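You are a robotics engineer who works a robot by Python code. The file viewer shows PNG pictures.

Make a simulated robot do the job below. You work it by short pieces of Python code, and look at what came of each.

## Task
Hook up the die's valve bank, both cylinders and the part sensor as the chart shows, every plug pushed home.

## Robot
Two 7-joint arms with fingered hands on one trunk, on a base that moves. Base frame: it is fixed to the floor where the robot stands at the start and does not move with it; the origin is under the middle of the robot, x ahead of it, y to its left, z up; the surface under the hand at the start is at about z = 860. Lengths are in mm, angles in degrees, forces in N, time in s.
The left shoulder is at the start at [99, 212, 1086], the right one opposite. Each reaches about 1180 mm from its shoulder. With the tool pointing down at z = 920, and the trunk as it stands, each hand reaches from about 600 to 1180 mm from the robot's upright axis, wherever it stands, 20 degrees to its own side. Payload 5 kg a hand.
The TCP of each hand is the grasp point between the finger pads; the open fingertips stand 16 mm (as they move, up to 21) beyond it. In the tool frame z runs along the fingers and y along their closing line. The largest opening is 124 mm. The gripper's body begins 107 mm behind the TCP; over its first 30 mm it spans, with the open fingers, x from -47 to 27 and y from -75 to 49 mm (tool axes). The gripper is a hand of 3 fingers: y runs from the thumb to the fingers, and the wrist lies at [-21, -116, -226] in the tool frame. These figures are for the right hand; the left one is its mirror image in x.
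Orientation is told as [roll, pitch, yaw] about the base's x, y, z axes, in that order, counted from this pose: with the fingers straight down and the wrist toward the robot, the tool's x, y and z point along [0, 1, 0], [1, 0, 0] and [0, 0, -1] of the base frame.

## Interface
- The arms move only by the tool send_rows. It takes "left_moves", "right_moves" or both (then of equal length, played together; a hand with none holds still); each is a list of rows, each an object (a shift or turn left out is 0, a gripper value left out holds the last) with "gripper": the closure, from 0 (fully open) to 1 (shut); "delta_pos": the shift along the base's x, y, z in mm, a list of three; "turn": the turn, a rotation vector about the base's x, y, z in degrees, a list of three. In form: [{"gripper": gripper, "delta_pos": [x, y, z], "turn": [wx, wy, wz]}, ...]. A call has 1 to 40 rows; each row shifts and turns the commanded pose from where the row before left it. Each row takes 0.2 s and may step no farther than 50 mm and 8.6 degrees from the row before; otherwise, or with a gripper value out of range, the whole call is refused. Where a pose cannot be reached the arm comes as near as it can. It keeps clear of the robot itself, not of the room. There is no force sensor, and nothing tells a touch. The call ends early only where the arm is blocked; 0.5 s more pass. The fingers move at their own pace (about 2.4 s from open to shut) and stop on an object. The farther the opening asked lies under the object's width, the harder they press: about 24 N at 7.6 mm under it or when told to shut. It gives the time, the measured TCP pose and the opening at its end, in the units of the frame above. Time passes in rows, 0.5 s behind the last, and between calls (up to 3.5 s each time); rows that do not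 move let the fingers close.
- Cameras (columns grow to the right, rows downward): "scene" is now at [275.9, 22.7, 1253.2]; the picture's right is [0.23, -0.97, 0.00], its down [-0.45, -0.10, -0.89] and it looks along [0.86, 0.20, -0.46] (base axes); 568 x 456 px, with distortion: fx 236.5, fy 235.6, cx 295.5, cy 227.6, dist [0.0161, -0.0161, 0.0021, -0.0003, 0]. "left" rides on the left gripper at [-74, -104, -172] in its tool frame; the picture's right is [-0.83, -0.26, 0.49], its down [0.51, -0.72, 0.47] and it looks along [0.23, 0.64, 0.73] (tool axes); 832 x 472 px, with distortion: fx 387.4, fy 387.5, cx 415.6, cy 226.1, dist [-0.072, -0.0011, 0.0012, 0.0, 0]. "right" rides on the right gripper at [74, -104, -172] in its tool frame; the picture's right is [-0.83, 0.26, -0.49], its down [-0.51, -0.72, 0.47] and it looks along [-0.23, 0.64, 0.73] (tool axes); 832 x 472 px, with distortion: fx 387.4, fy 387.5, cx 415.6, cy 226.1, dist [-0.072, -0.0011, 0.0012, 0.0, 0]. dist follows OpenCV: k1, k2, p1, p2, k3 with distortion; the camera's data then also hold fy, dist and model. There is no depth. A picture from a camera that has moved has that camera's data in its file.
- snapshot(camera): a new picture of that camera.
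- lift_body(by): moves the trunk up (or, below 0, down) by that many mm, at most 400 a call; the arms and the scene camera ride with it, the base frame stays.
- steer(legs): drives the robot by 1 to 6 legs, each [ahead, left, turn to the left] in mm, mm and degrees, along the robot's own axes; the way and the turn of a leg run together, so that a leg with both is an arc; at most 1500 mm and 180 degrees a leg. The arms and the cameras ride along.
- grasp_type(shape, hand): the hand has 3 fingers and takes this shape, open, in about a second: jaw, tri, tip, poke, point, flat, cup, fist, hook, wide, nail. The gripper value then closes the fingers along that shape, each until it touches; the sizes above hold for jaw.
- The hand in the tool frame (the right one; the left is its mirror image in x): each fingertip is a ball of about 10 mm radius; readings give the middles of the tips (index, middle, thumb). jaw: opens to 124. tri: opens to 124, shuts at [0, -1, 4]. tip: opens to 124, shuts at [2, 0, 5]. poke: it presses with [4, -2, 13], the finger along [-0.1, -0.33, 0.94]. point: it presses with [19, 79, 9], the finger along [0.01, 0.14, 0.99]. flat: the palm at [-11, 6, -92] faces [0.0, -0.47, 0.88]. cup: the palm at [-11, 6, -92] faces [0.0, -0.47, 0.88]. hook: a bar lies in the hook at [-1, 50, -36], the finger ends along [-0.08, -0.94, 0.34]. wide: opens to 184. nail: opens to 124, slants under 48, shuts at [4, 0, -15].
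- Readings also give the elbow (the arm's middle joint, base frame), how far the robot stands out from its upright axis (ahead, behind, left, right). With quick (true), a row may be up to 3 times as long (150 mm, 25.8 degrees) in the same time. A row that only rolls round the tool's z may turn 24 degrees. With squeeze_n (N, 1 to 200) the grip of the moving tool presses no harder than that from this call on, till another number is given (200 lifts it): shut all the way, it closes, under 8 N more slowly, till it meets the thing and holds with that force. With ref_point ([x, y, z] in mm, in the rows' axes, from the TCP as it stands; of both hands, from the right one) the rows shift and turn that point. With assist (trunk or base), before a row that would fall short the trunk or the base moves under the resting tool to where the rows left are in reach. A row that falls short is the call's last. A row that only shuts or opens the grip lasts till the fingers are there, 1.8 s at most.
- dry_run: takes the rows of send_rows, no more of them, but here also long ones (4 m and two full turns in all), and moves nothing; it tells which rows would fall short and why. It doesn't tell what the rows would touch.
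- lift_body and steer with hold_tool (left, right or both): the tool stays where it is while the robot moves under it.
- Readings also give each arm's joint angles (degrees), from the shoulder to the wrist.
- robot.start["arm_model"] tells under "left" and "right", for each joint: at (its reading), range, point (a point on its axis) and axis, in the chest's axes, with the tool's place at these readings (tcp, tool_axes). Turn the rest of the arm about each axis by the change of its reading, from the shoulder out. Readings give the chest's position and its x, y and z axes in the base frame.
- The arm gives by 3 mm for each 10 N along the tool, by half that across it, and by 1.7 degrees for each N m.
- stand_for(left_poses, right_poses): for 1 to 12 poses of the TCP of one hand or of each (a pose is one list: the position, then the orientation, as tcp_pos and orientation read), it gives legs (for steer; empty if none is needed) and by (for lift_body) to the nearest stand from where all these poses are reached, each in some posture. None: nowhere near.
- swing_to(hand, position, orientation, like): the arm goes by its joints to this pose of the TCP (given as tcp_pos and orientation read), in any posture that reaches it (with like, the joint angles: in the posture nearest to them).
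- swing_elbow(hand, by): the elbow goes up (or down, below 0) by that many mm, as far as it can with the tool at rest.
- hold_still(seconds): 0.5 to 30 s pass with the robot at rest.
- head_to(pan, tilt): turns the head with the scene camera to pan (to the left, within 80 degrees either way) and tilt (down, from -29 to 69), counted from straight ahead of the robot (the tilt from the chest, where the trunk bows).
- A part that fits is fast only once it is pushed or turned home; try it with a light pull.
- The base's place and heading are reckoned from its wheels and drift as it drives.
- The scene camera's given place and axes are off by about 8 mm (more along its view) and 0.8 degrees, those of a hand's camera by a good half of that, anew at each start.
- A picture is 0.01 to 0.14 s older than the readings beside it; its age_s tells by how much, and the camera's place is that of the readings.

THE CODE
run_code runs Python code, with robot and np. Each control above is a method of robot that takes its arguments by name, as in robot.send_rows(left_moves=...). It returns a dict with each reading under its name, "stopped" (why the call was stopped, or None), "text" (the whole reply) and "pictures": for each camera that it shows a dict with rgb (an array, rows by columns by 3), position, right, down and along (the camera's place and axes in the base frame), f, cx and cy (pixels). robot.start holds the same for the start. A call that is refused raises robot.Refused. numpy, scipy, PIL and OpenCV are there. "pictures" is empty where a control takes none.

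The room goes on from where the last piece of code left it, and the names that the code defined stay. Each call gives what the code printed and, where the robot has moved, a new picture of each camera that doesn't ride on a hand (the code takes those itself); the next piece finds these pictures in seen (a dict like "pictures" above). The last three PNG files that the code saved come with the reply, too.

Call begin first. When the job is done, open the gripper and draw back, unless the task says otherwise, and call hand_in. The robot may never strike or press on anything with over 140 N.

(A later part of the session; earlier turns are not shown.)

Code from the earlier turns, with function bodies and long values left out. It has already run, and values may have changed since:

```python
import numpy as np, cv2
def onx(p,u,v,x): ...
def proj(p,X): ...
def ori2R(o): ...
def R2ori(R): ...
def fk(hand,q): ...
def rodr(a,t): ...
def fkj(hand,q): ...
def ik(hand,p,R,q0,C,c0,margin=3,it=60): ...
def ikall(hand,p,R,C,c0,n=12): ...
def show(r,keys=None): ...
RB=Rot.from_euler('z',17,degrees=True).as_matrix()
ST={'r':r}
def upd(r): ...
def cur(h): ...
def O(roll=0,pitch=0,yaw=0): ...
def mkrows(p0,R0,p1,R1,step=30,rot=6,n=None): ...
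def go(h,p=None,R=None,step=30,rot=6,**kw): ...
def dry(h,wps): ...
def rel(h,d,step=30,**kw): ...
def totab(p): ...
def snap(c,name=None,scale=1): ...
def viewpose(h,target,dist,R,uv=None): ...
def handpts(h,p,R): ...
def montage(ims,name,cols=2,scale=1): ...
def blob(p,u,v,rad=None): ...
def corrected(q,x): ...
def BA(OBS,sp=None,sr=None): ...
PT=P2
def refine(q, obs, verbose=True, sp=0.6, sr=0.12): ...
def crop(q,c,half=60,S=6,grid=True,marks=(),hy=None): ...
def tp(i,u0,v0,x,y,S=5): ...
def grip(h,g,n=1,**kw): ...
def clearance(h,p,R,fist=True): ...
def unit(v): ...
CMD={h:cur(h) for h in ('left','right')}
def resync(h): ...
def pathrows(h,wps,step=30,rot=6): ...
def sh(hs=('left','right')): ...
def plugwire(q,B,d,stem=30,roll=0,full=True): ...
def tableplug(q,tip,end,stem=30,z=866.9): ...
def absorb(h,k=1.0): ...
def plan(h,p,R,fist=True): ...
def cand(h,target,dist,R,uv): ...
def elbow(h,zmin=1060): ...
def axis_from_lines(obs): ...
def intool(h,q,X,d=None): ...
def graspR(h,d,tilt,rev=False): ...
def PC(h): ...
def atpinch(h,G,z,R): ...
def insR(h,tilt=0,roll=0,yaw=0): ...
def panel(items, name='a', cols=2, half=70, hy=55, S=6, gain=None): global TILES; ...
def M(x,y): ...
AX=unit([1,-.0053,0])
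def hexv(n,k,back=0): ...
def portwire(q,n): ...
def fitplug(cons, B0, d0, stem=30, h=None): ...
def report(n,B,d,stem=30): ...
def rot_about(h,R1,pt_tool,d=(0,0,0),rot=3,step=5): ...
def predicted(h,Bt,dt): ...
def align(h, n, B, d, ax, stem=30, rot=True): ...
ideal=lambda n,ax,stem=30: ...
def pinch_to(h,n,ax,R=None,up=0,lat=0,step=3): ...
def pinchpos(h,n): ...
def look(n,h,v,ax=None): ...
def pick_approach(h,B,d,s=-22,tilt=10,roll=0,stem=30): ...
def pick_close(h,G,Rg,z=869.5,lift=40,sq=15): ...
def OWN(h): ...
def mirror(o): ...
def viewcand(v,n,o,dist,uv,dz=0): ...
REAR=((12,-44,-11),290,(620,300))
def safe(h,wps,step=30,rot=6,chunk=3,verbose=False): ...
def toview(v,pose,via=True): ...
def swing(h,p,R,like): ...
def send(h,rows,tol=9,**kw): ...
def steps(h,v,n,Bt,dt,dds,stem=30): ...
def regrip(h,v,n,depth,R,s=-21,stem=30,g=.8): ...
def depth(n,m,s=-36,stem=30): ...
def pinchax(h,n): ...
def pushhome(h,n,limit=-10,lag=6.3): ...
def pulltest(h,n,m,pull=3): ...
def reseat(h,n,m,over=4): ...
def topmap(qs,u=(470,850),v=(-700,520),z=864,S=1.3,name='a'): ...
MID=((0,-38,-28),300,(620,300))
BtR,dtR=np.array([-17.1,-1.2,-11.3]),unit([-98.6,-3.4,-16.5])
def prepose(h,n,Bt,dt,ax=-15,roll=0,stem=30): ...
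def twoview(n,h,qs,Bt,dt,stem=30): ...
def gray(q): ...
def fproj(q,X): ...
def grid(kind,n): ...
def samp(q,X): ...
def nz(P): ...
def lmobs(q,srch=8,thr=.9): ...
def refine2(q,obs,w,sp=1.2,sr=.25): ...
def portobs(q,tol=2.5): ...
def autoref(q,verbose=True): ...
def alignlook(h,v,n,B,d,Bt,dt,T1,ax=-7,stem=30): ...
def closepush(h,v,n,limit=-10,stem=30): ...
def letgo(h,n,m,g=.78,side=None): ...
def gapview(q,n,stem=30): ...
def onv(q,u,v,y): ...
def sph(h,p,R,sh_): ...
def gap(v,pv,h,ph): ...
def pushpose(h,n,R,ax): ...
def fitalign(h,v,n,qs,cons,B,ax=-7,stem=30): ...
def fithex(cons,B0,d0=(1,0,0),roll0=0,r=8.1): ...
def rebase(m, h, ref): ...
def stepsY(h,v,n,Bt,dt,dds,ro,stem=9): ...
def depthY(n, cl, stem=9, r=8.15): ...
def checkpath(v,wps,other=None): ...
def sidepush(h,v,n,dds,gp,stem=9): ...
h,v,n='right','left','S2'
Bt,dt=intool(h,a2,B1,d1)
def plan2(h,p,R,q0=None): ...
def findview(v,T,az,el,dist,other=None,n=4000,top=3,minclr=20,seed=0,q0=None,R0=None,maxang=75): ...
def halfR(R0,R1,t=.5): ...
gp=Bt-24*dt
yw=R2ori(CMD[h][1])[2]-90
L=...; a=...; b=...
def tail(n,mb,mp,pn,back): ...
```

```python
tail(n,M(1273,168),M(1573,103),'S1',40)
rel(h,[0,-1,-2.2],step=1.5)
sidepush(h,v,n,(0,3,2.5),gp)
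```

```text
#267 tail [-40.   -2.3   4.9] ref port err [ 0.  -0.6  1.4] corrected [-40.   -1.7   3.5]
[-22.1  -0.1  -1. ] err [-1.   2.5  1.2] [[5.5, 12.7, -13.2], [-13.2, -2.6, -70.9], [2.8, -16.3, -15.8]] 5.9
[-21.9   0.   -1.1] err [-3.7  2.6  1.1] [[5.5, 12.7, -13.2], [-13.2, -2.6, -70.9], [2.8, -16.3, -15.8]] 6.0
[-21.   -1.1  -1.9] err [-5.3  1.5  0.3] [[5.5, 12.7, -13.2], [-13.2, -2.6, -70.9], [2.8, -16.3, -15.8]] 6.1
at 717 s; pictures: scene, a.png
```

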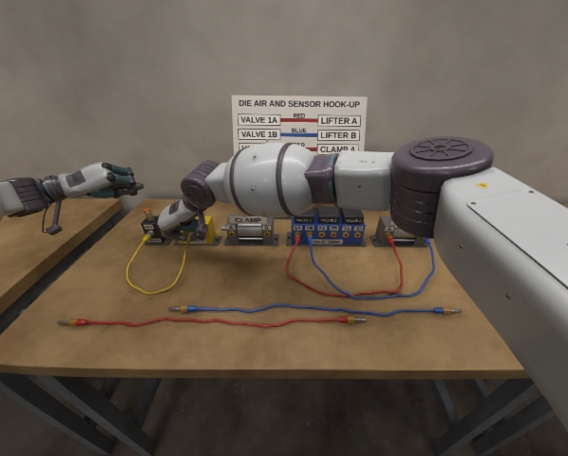

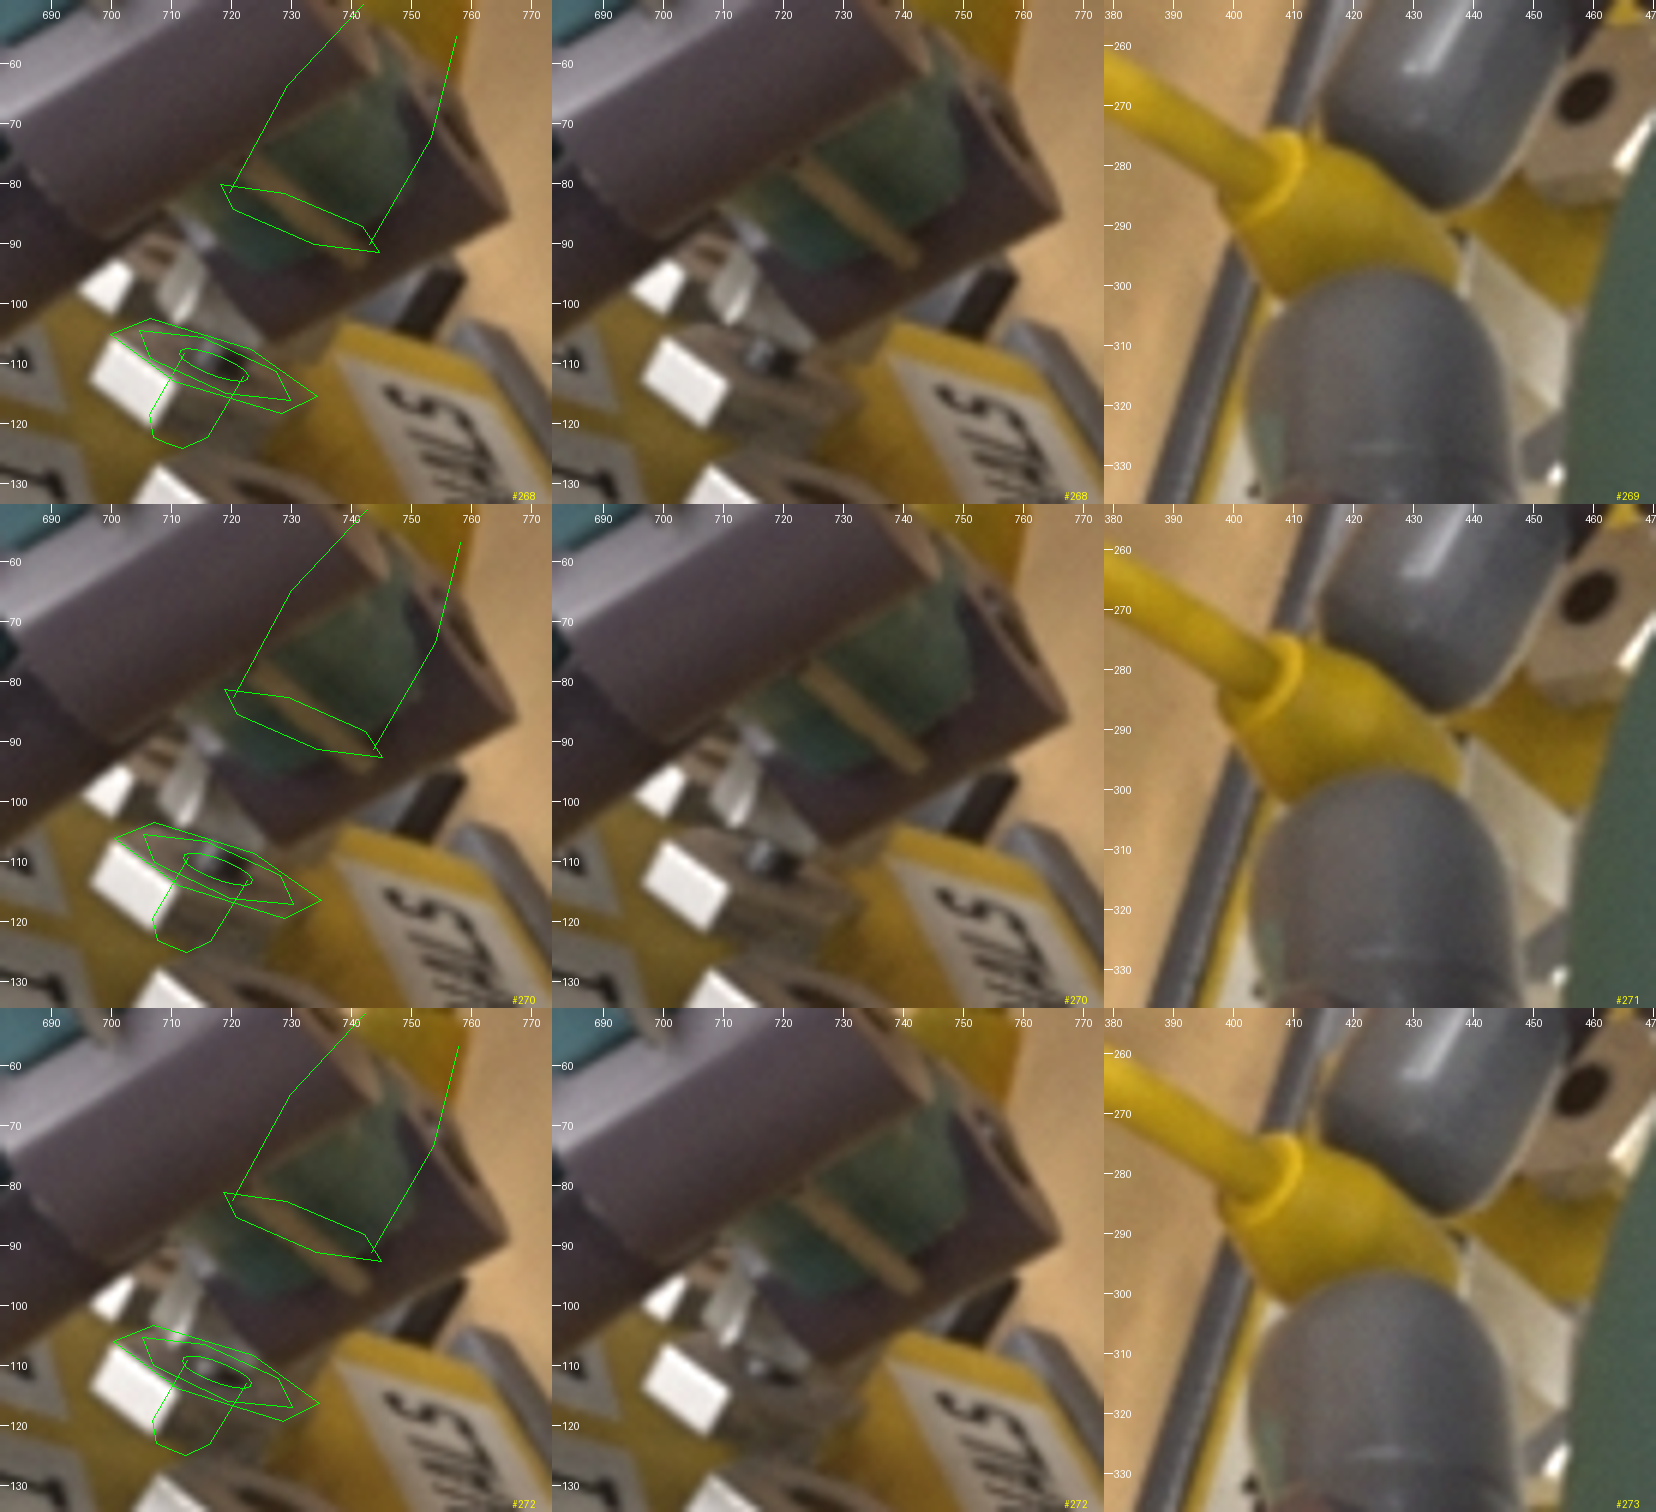

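```python
tail(n,M(1272,168),M(1585,97),'S1',40);tail(n,M(1272,670),M(1587,597),'S1',40);tail(n,M(1272,1172),M(1583,1088),'S1',38.7)
sidepush(h,v,n,([1,1.2,0],[1.5,0,0]),gp)
```

```text
#269 tail [-40.   -1.8   1. ] ref port err [ 0.   0.2 -0.5] corrected [-40.   -2.    1.4]
#271 tail [-40.   -1.8   1.1] ref port err [ 0.   0.5 -0.3] corrected [-40.   -2.3   1.3]
#273 tail [-38.7  -1.4   1.6] ref port err [0.  1.5 0.4] corrected [-38.7  -3.    1.2]
[-19.9  -0.1  -2.2] err [-5.3  1.4  0. ] [[5.5, 12.7, -13.2], [-13.2, -2.6, -70.9], [2.8, -16.3, -15.8]] 6.1
[-18.5  -0.4  -2.1] err [-5.3  1.   0.1] [[5.5, 12.7, -13.2], [-13.2, -2.6, -70.9], [2.8, -16.3, -15.8]] 6.1
at 718 s; pictures: scene, a.png
```

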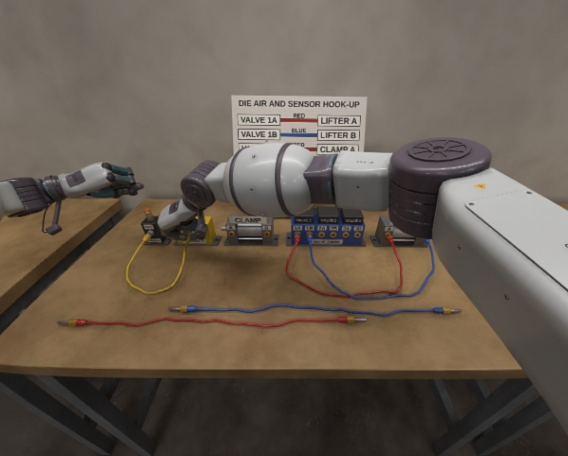

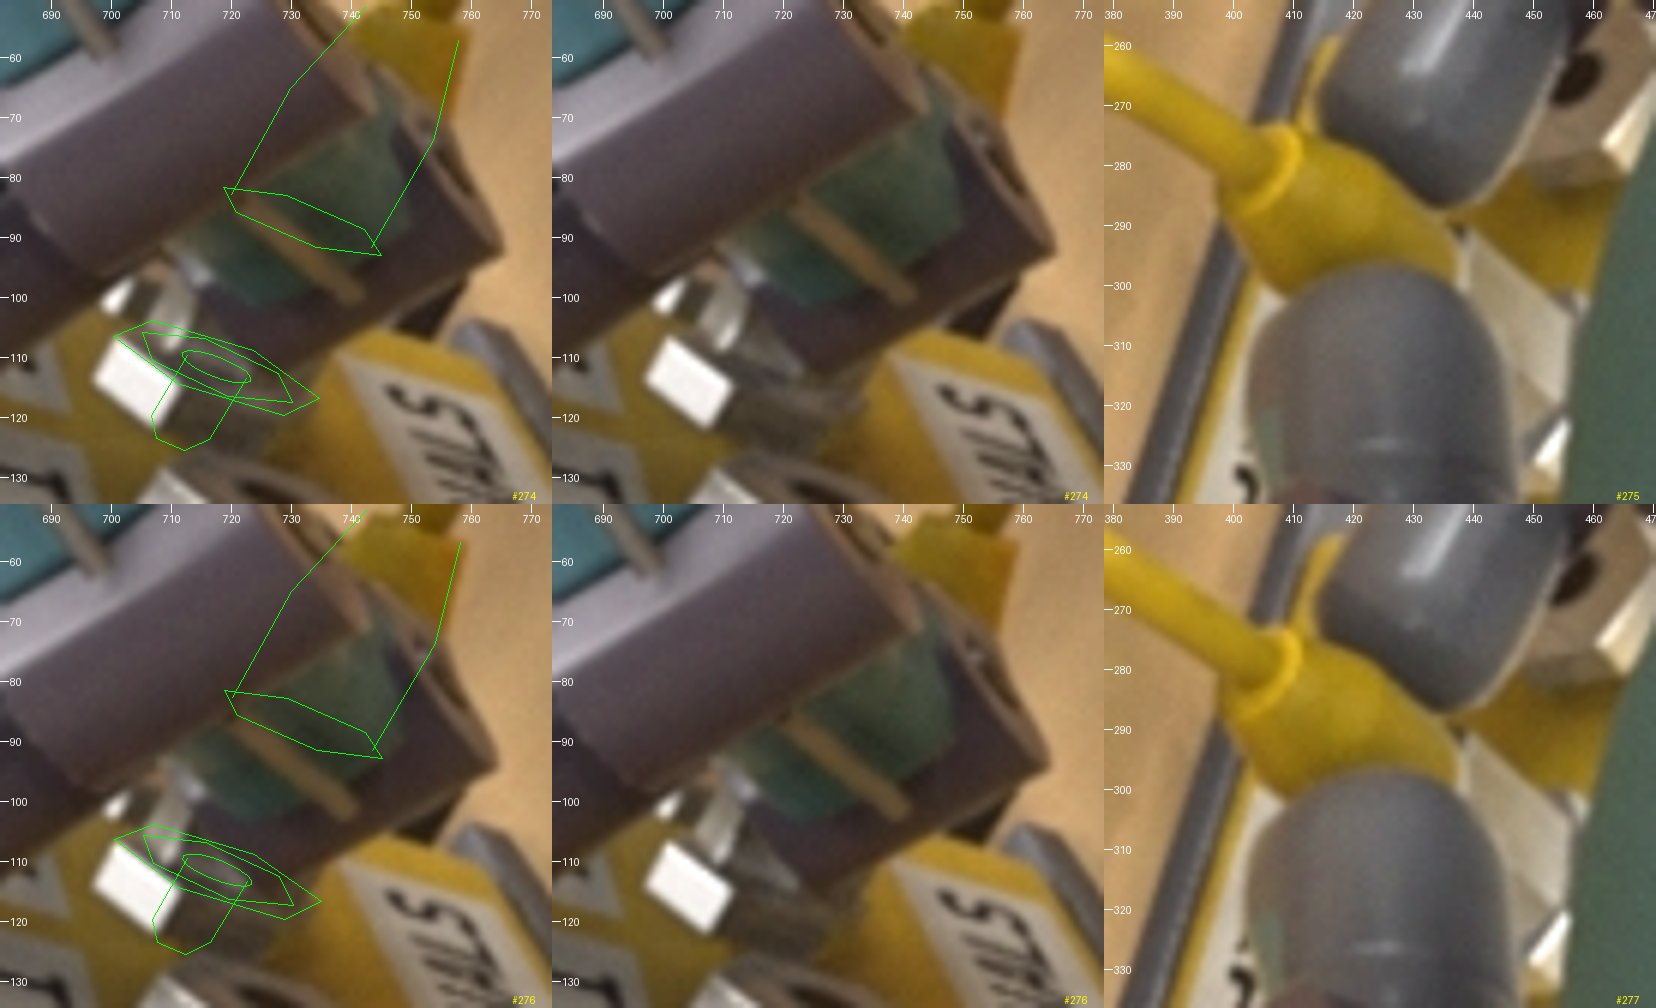

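```python
sidepush(h,v,n,([1.2,.7,0],[1.3,0,0]),gp)
rel(h,-AX*6,step=2,tol=12);print(pinchax(h,n))
```

```text
[-17.7  -0.2  -0.5] err [-5.7  0.5  1.7] [[5.5, 12.7, -13.2], [-13.2, -2.6, -70.9], [3.8, -16.1, -15.4]] 6.1
[-17.2  -0.1  -0.2] err [-6.5  0.7  2. ] [[5.5, 12.7, -13.2], [-13.2, -2.6, -70.9], [3.8, -16.1, -15.4]] 6.2
(np.float64(-20.750094960833), np.float64(-19.719956627731552))
at 720 s; pictures: scene, a.png
```

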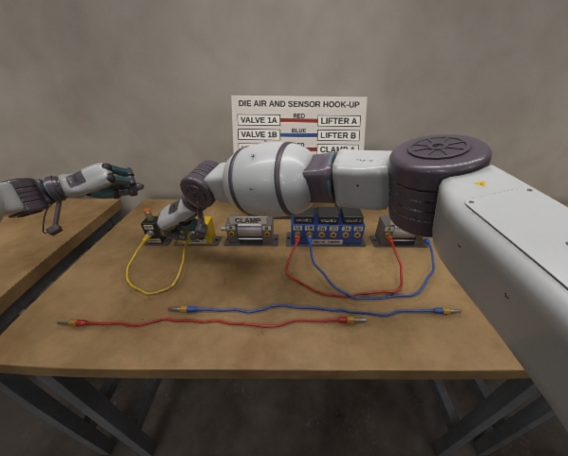

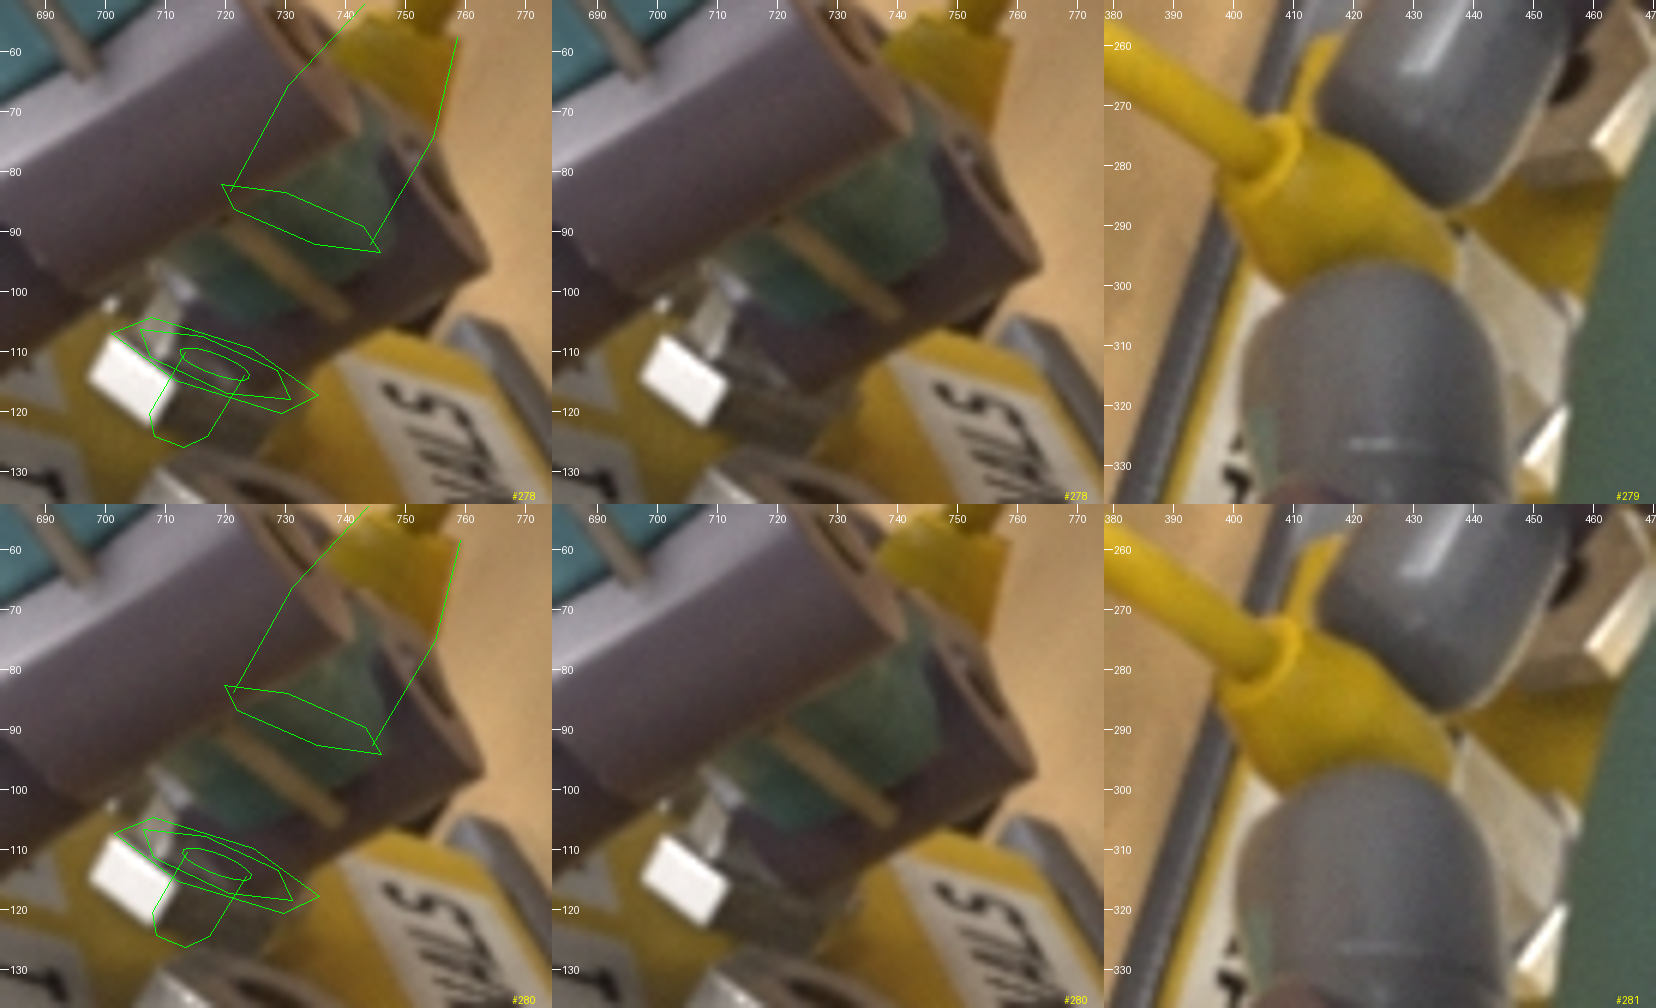

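```python
m=pinchax(h,n)[0]
pulltest(h,n,m,1.2)
a=autoref(snap(v),False);L=[(a,PT[n]-[12,0,0],portwire(a,n)+plugwire(a,*ideal(n,9,9),9)),(a,PT[n]-[12,0,0])]
reseat(h,n,m,5.5);grip(h,.78,2)
rel(h,[-10,0,22],step=6);rel(h,[-35,-40,60],step=15)
a=autoref(snap(v),False);L+=[(a,PT[n]-[12,0,0],portwire(a,n)+plugwire(a,*ideal(n,9,9),9)),(a,PT[n]-[12,0,0])]
panel(L,half=55,hy=42,S=7);sh()
```

```text
pull: meas -21.7 cmd -22.0
seat: meas -20.9 cmd -15.3
left [ 924.2  292.1 1036.3] [ 56.6 -40.5 -95.9] err [ 0.9  1.  -2.9] [ 0.2  0.  -0.3] w 0.0 elb [ 353.  435. 1210.] q567 [33.9, 60.4, 25.3]
right [775.1  93.2 983.7] [-24.1   0.   88.2] err [-1.9  1.  -0.5] [-0.  -0.1 -0. ] w 27.6 elb [ 551. -429. 1271.] q567 [85.0, -39.5, -13.2]
at 728 s; pictures: scene, a.png
```

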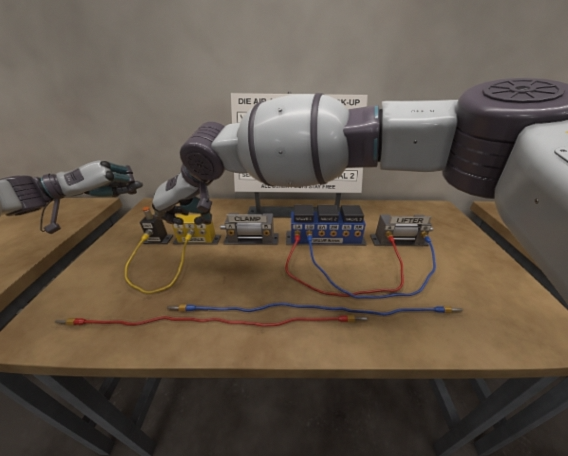

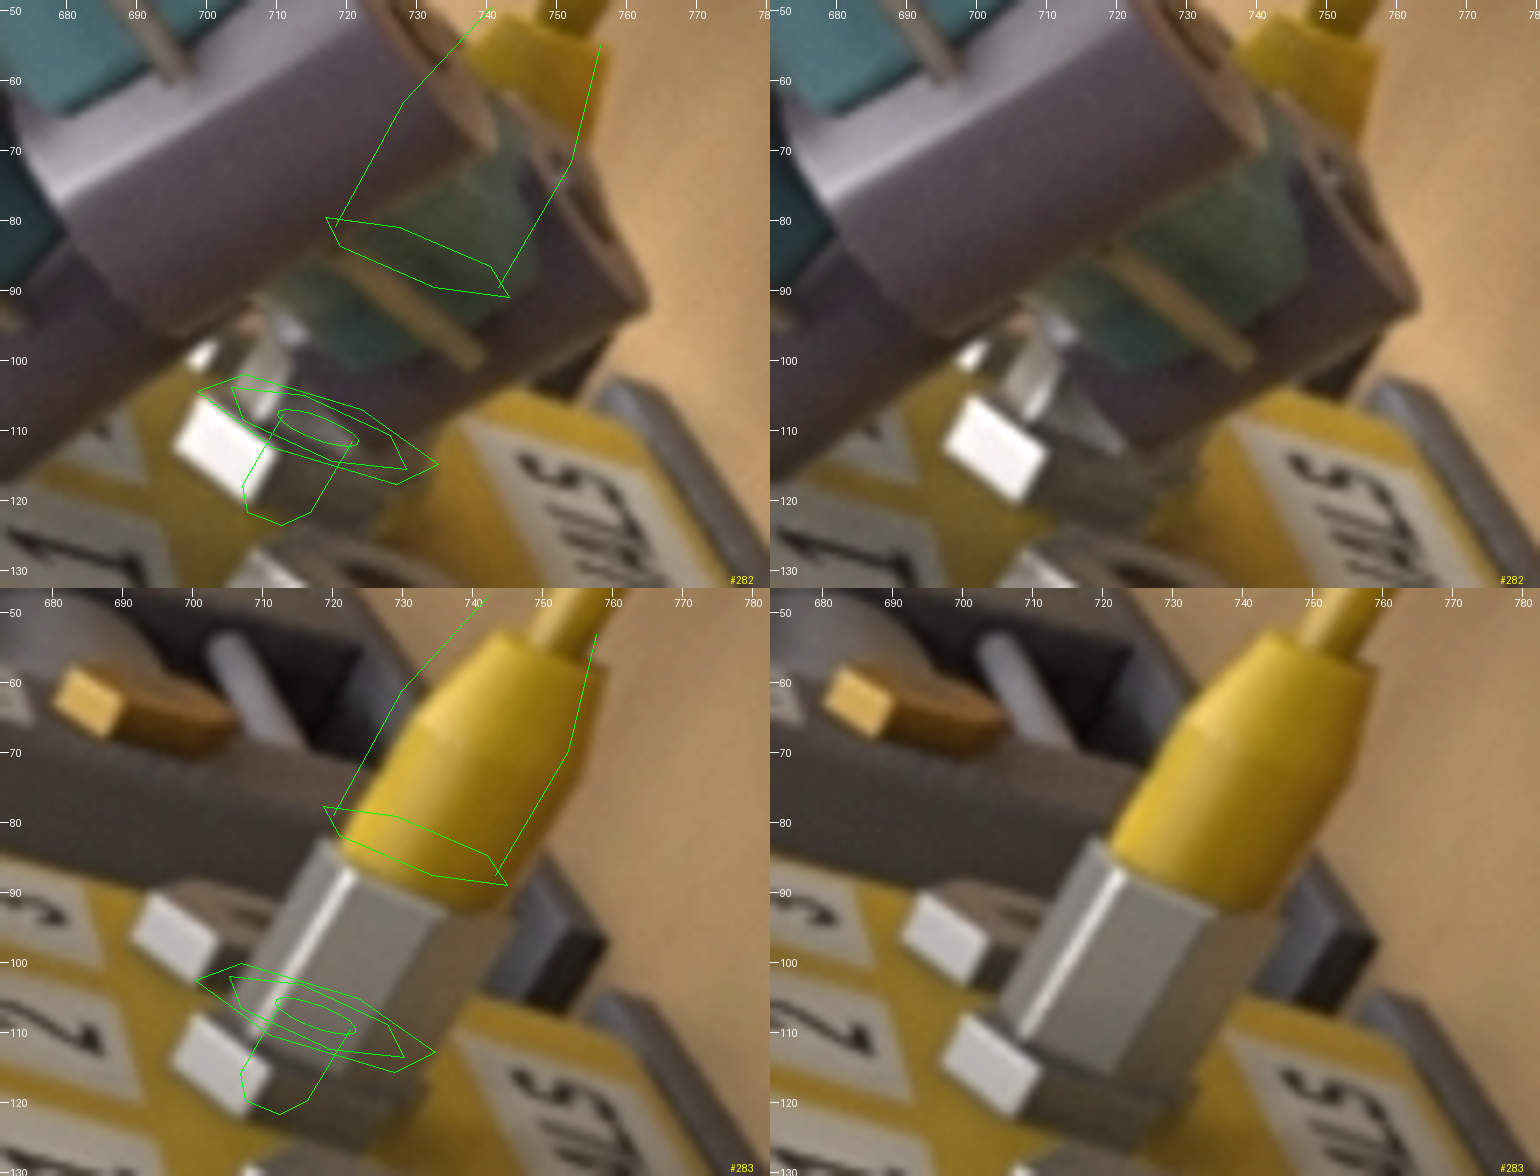

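```python
wps=[((730,-80,1020),O(-15,0,60)),((670,-350,1000),O(0,0,15)),((615,-600,960),O(0,0,0))]
dry('right',wps);safe('right',wps,verbose=True)
safe('left',[((830,300,1075),O(40,-35,-75)),((740,260,1090),O(25,-30,-55))],verbose=True);sh('left')
e,el,qq=plan2('left',np.array([720,60,1080.]),O(0,-30,-20),[125,60,-75,125,40,-80,65]);print(e,el,qq)
grip('right',.8,2)
q=autoref(snap('right','b',1.5));topmap([snap('scene')],name='c')
panel([(q,(597,-540,867))],half=80,hy=55,cols=1);sh()
```

```text
every row is in reach
right fingertips at the last pose, as now bent (base frame): [[784.0, -384.0, 975.0], [763.0, -408.0, 1018.0], [738.0, -399.0, 977.0]]
elbow z [1293, 1308, 1299, 1285, 1274, 1253, 1229, 1209, 1199]
elbow z [1242, 1223, 1215]
left [ 743.1  260.8 1092. ] [ 25.3 -30.4 -55.6] err [3.1 0.8 2. ] [-0.2 -0.4 -0.4] w 0.0 elb [ 137.  516. 1216.] q567 [-53.7, 22.6, 121.2]
0.016594469621328576 [ 242.6  490.5 1180.7] [112.6  74.3 -78.2 128.9  41.9 -43.6  55. ]
pic 284 lm 42 [] corr [-0.62, -1.25, 0.25, 0.07, -0.01, -0.01]
left [ 741.8  260.1 1088.7] [ 25.1 -30.1 -55.4] err [ 1.8  0.1 -1.3] [-0.  -0.1 -0.3] w 0.0 elb [ 136.  514. 1211.] q567 [-54.2, 22.9, 121.8]
right [ 613.1 -601.5  962.9] [-0.   0.4  0.1] err [-1.9 -1.5  2.9] [-0.   0.4  0.1] w 24.5 elb [ 126. -862. 1193.] q567 [65.6, -61.0, 43.6]
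at 744 s; pictures: scene, b.png, c.png, a.png
```

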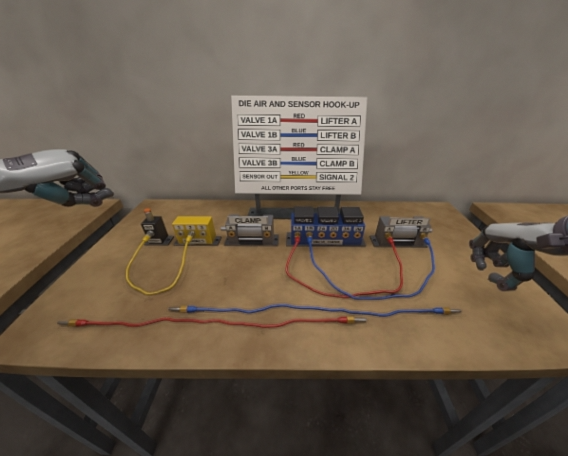

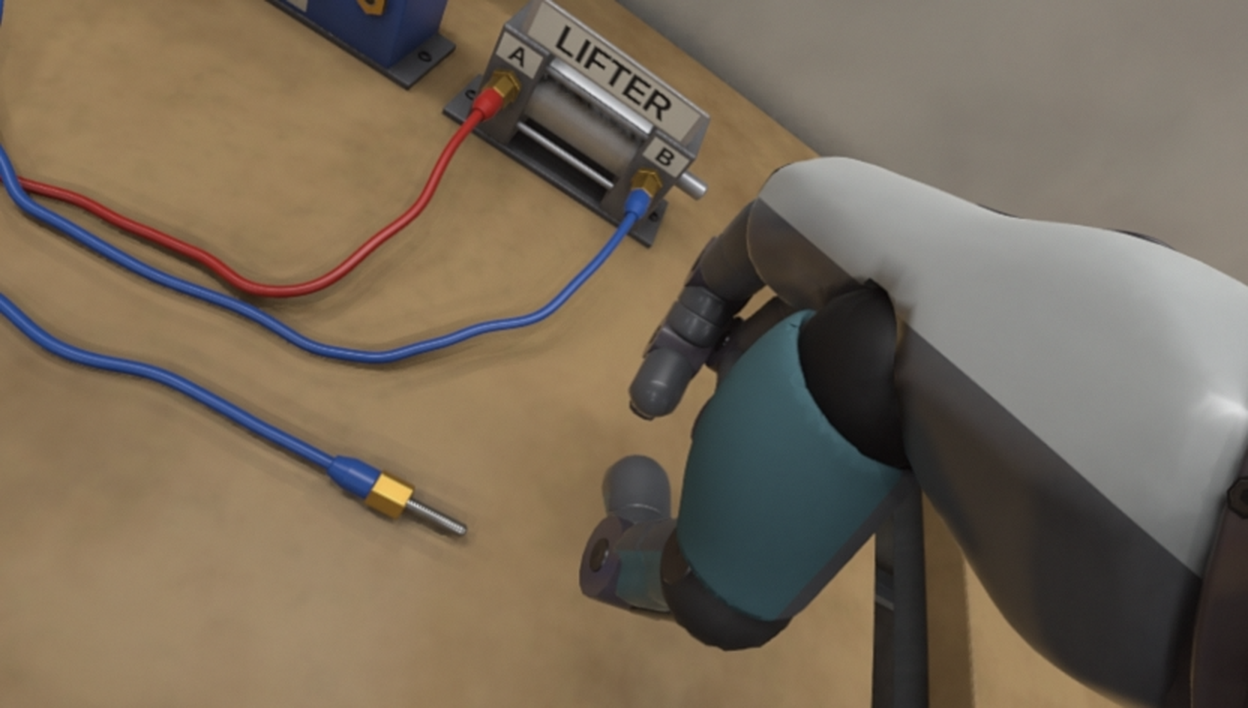

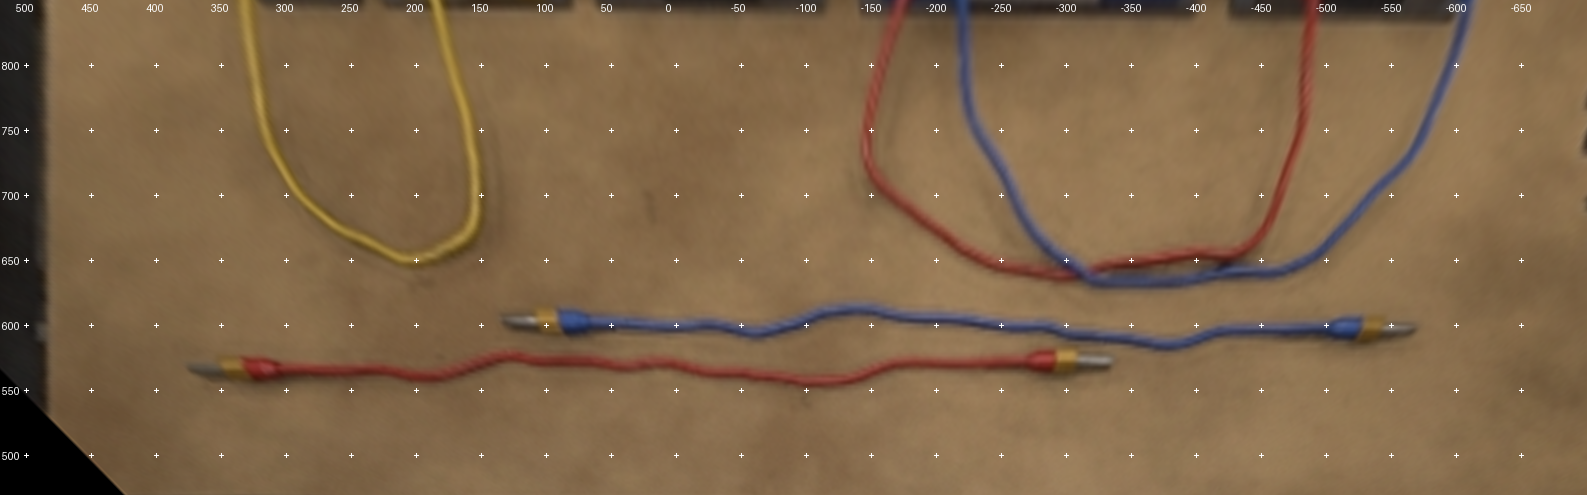

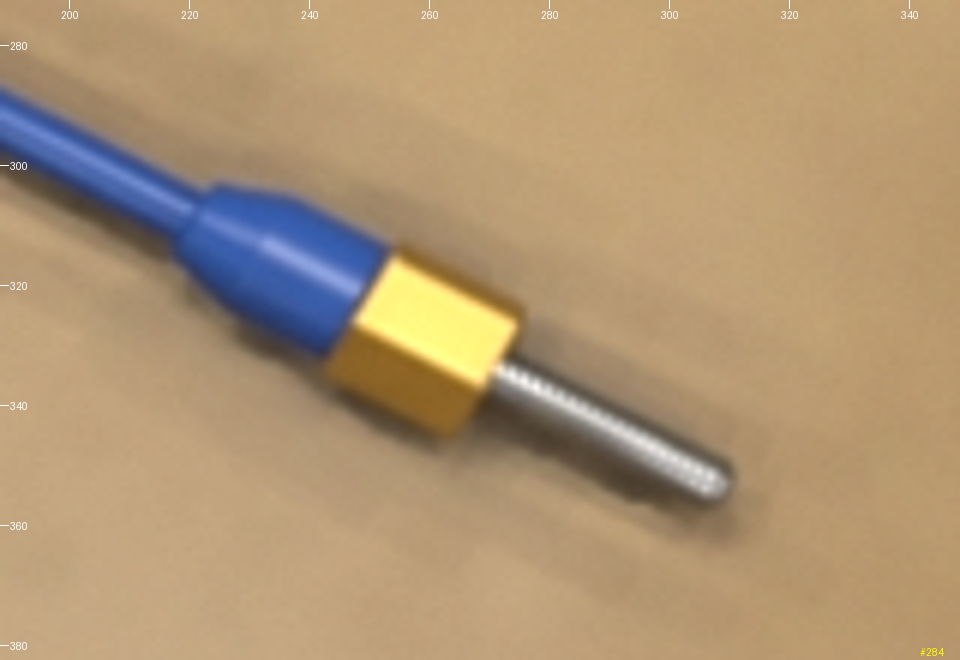

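```python
B,d=tableplug(q,M(733,490)[1:],M(193,220)[1:],stem=30)
pl,Rl=np.array([690,170,1090.]),O(0,-15,-15)
e,el,qq=plan2('left',pl,Rl,[125,60,-75,125,40,-80,65]);print(e,el,qq)
r=ST['r'];C=RB.T@np.array(r['chest axes']).T;c0=RB.T@np.array(r['chest position']);qa=np.array(r['left_joint angles'])
for t in np.linspace(0,1,6):
    pp,RR,_,J=fkj('left',qa+(qq-qa)*t);print((C@pp+c0).round(0),clearance('left',C@pp+c0,C@RR).round(0),(C@J[3]+c0).round(0))
swing('left',pl,Rl,qq.tolist());sh('left')
h,v,n='right','left','3B'
G,Rg,q0=pick_approach(h,B,d,s=-22,tilt=10)
panel([(q0,B-10*d,plugwire(q0,B,d,30)+[proj(q0,[G,G+[0,0,20]])])],half=110,hy=80,cols=1)
```

```text
B [ 593.7 -543.3  866.9] dir -89.9 len 65.8
0.005087629796172236 [ 191.   506.8 1196.6] [118.6  80.7 -76.2 123.5  69.1 -54.9  34.9]
[ 740.  262. 1087.] [220. 157. 247.] [ 135.  516. 1211.]
[ 766.  219. 1175.] [286. 207. 261.] [ 146.  515. 1214.]
[ 786.  216. 1222.] [318. 240. 263.] [ 158.  513. 1215.]
[ 792.  222. 1211.] [331. 233. 252.] [ 170.  511. 1212.]
[ 764.  209. 1155.] [287. 203. 249.] [ 181.  509. 1206.]
[ 690.  170. 1090.] [235. 184. 273.] [ 191.  507. 1197.]
left [ 688.6  170.5 1089.2] [ -0.2 -15.1 -14.8] err [0. 0. 0.] [0. 0. 0.] w 0.0 elb [ 193.  508. 1190.] q567 [70.0, -55.2, 34.9]
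right [ 594.5 -528.6  871.5] [-10.1   0.3   0.4] err [-0.1 -0.8  0.4] [-0.1  0.3  0.3] w 24.7 elb [ 211. -844. 1207.] q567 [41.9, -66.4, 64.8]
at 751 s; pictures: scene, a.png
```

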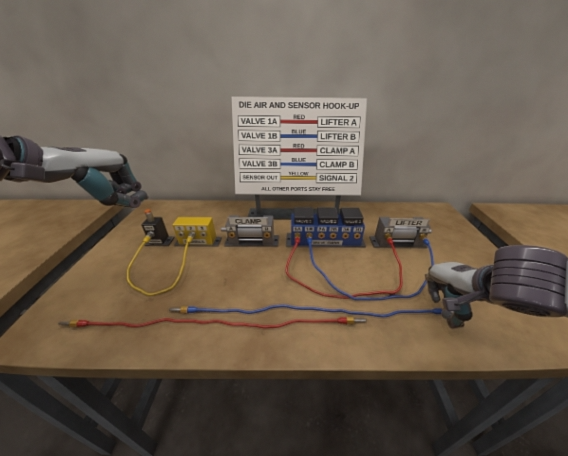

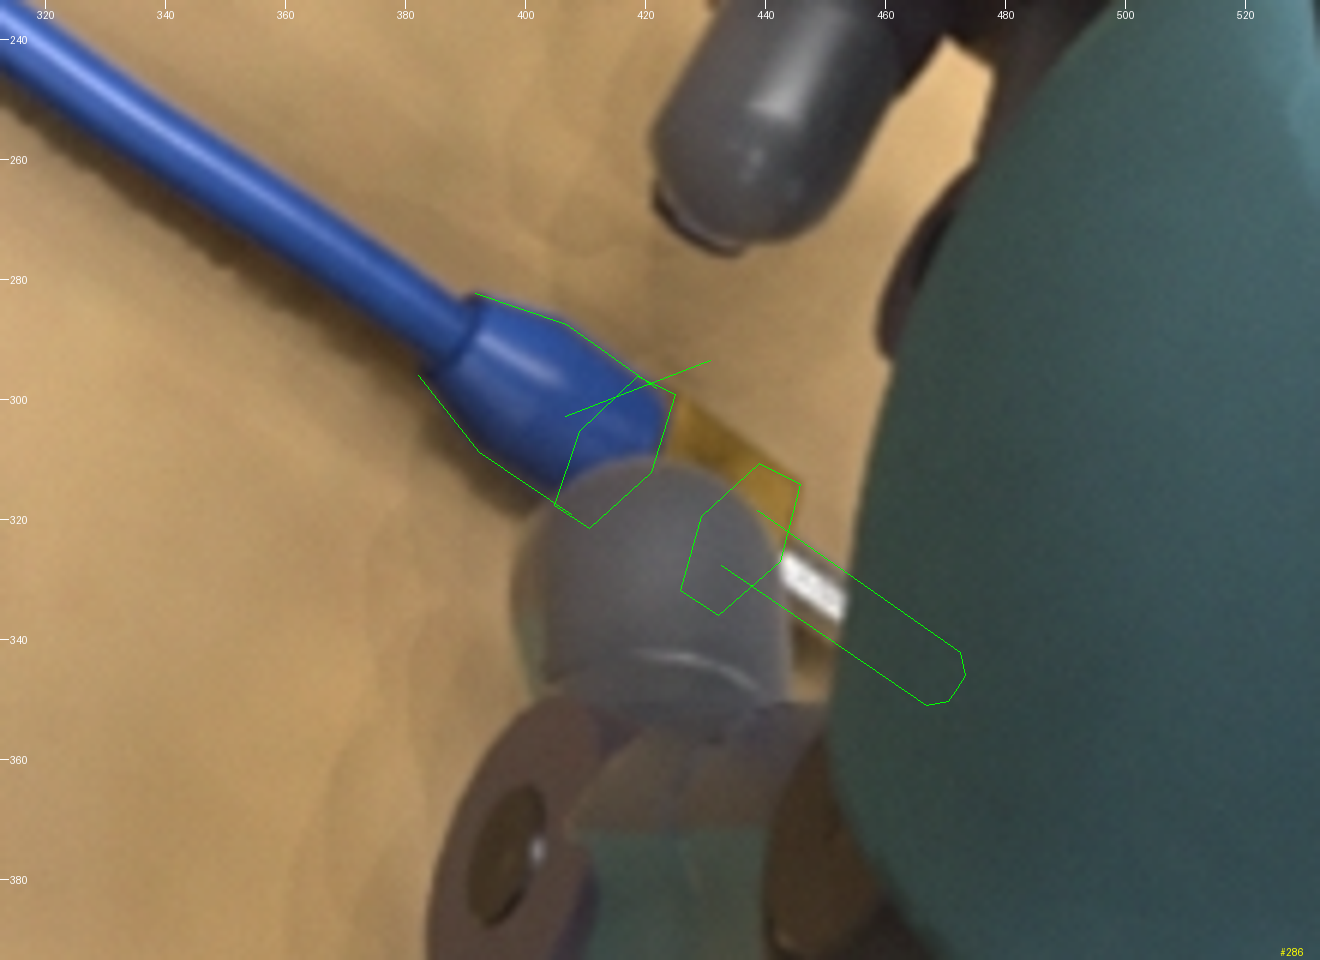

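```python
q1,q2=pick_close(h,G,Rg,lift=45)
Bt,dt=BtR.copy(),dtR.copy()
Bl,dl=predicted(h,Bt,dt)
panel([(q1,OWN(h),plugwire(q1,B,d,30)),(q2,OWN(h),plugwire(q2,Bl,dl,30))],half=70,hy=55)
p,R=prepose(h,n,Bt,dt,ax=-18,stem=30);print(p,R2ori(R))
wps=[((605,-515,950),graspR(h,[.1,-1,0],0)),((660,-490,965),graspR(h,[.6,-1,0],-3)),((715,-435,955),graspR(h,[1,-.6,0],-5)),(p-[18,8,-22],R),(p,R)]
dry(h,wps+[pushpose(h,n,insR(h,28),-18)])
for o,dist,uv in (MID,REAR):
    pv=viewcand(v,n,o,dist,uv);print(gap(v,pv,h,(p,R)))
```

```text
right [ 595.2 -528.8  857.2] [-10.1   0.2   0.4] err [ 0.5 -1.   2.6] [-0.1  0.2  0.3] w 25.1 elb [ 213. -844. 1202.] q567 [39.7, -65.4, 66.1]
widths 11.8 11.7 9.7 [[6.3, 12.9, -15.8], [-11.9, -2.8, -71.6], [3.1, -16.9, -16.6]]
right [ 594.5 -529.3  901. ] [-10.1   0.2   0.4] err [-0.2 -1.5  1.4] [-0.1  0.2  0.3] w 9.7 elb [ 200. -847. 1207.] q567 [45.6, -68.6, 62.1]
[ 762.3 -373.4  901.2] [ 9.5 -0.2 91.6]
every row is in reach
right fingertips at the last pose, as now bent (base frame): [[880.0, -108.0, 908.0], [875.0, -126.0, 967.0], [890.0, -136.0, 911.0]]
[  0. -38. -28.] tcp [ 799.4 -254.3 1003.1] az/el [-34.6  33.4] clr [133.3  53.5 155.7] ik 0 [ 471.  294. 1088.]
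40
[ 12. -44. -11.] tcp [ 746.4 -282.9 1005.1] az/el [-4.4 27.4] clr [130.3  94.7 208.7] ik 0 [ 526.  180. 1094.]
19
at 757 s; pictures: scene, a.png
```

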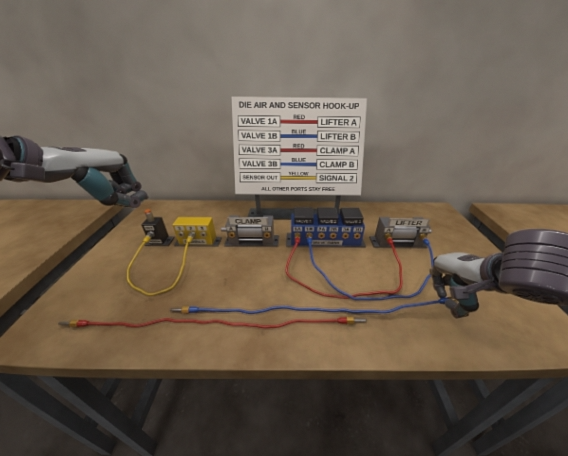

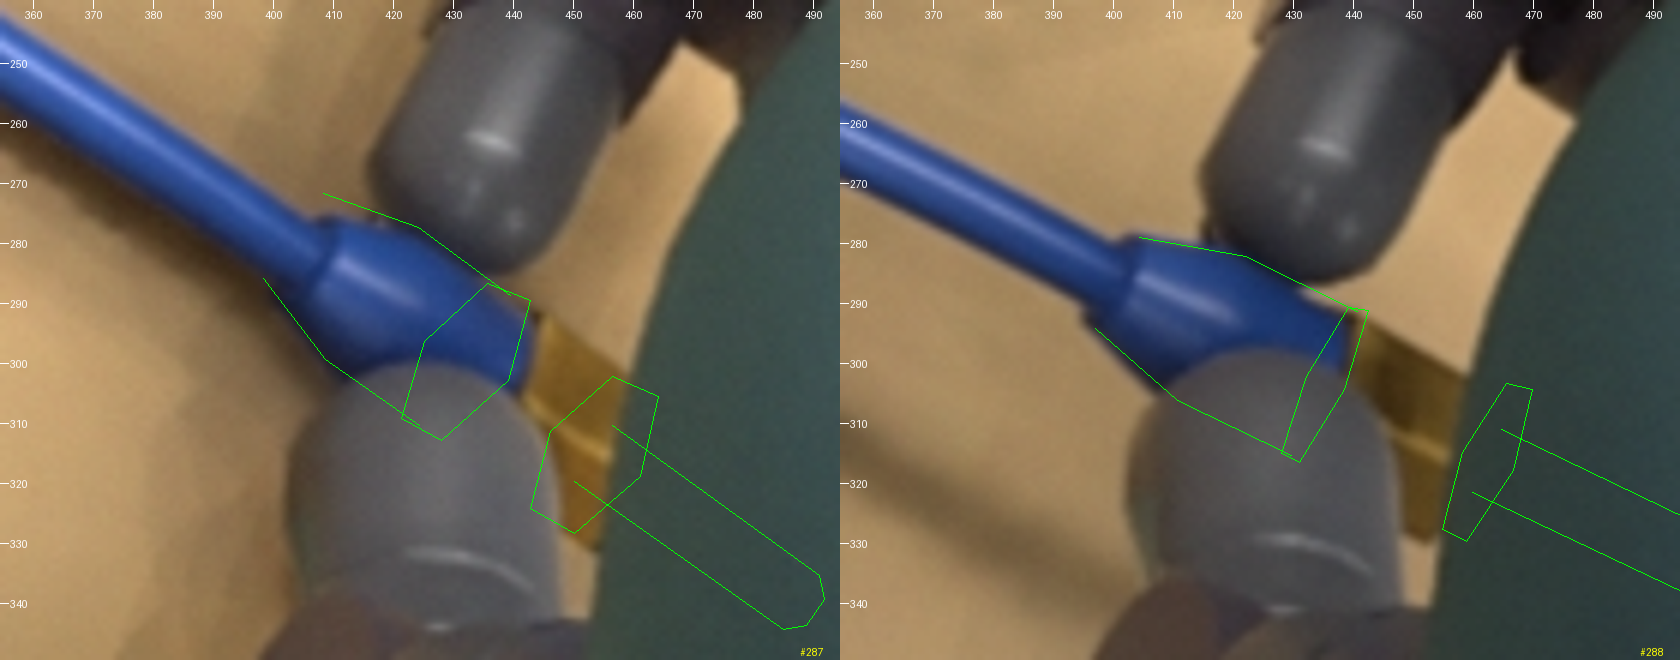

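```python
send(h,pathrows(h,wps,step=12,rot=4));sh(h)
pm=viewcand(v,n,*MID);pr=viewcand(v,n,(10,-44,-14),300,(630,300));print(gap(v,pr,h,CMD[h]))
w2=[((740,-80,1060),O(0,-32,-24)),pm];checkpath(v,w2,(h,CMD[h]));dry(v,w2)
safe(v,w2,verbose=True);upd(robot.hold_still(seconds=.5));a1=autoref(snap(v));a2=toview(v,pr,False);sh()
B,d=twoview(n,h,(a1,a2),Bt,dt)
```

```text
right [ 762.4 -374.2  901.8] [ 9.3 -0.1 91.8] err [ 0.1 -0.7  0.6] [-0.1 -0.2  0.2] w 7.8 elb [ 440. -699. 1192.] q567 [131.0, -70.5, -65.2]
[  0. -38. -28.] tcp [ 799.4 -254.3 1003.1] az/el [-34.6  33.4] clr [133.3  53.5 155.7] ik 0 [ 476.  296. 1099.]
[ 10. -44. -14.] tcp [ 747.7 -270.2 1010.5] az/el [-10.6  28.1] clr [135.9  96.8 209.7] ik 0 [ 520.  213. 1105.]
30
path clr 53 gap 40
every row is in reach
left fingertips at the last pose, as now bent (base frame): [[792.0, -10.0, 1055.0], [794.0, 13.0, 1053.0], [837.0, -37.0, 1034.0]]
elbow z [1191, 1181, 1160, 1123, 1094, 1086]
pic 289 lm 103 ['2A', '2B', '3A'] corr [1.73, -0.19, -0.2, -0.13, -0.13, -0.02]
elbow z [1053, 1053]
pic 290 lm 133 ['2A', '2B'] corr [1.14, 0.71, -0.1, -0.05, -0.09, -0.03]
left [ 749.8 -271.1 1010.7] [ 10.2 -44.  -14.1] err [ 2.1 -0.9  0.2] [ 0.1 -0.   0. ] w 0.0 elb [ 503.  208. 1053.] q567 [-7.7, -88.5, 75.6]
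right [ 762.3 -373.7  902.4] [ 9.3  0.  91.6] err [-0.1 -0.2  1.2] [-0.2 -0.2 -0. ] w 8.1 elb [ 442. -697. 1196.] q567 [131.0, -70.1, -65.6]
tip-port: ax -18.1 lat -0.25 up 1.39 | yaw -0.0 pitch 0.2
at 775 s; pictures: scene, a.png
```

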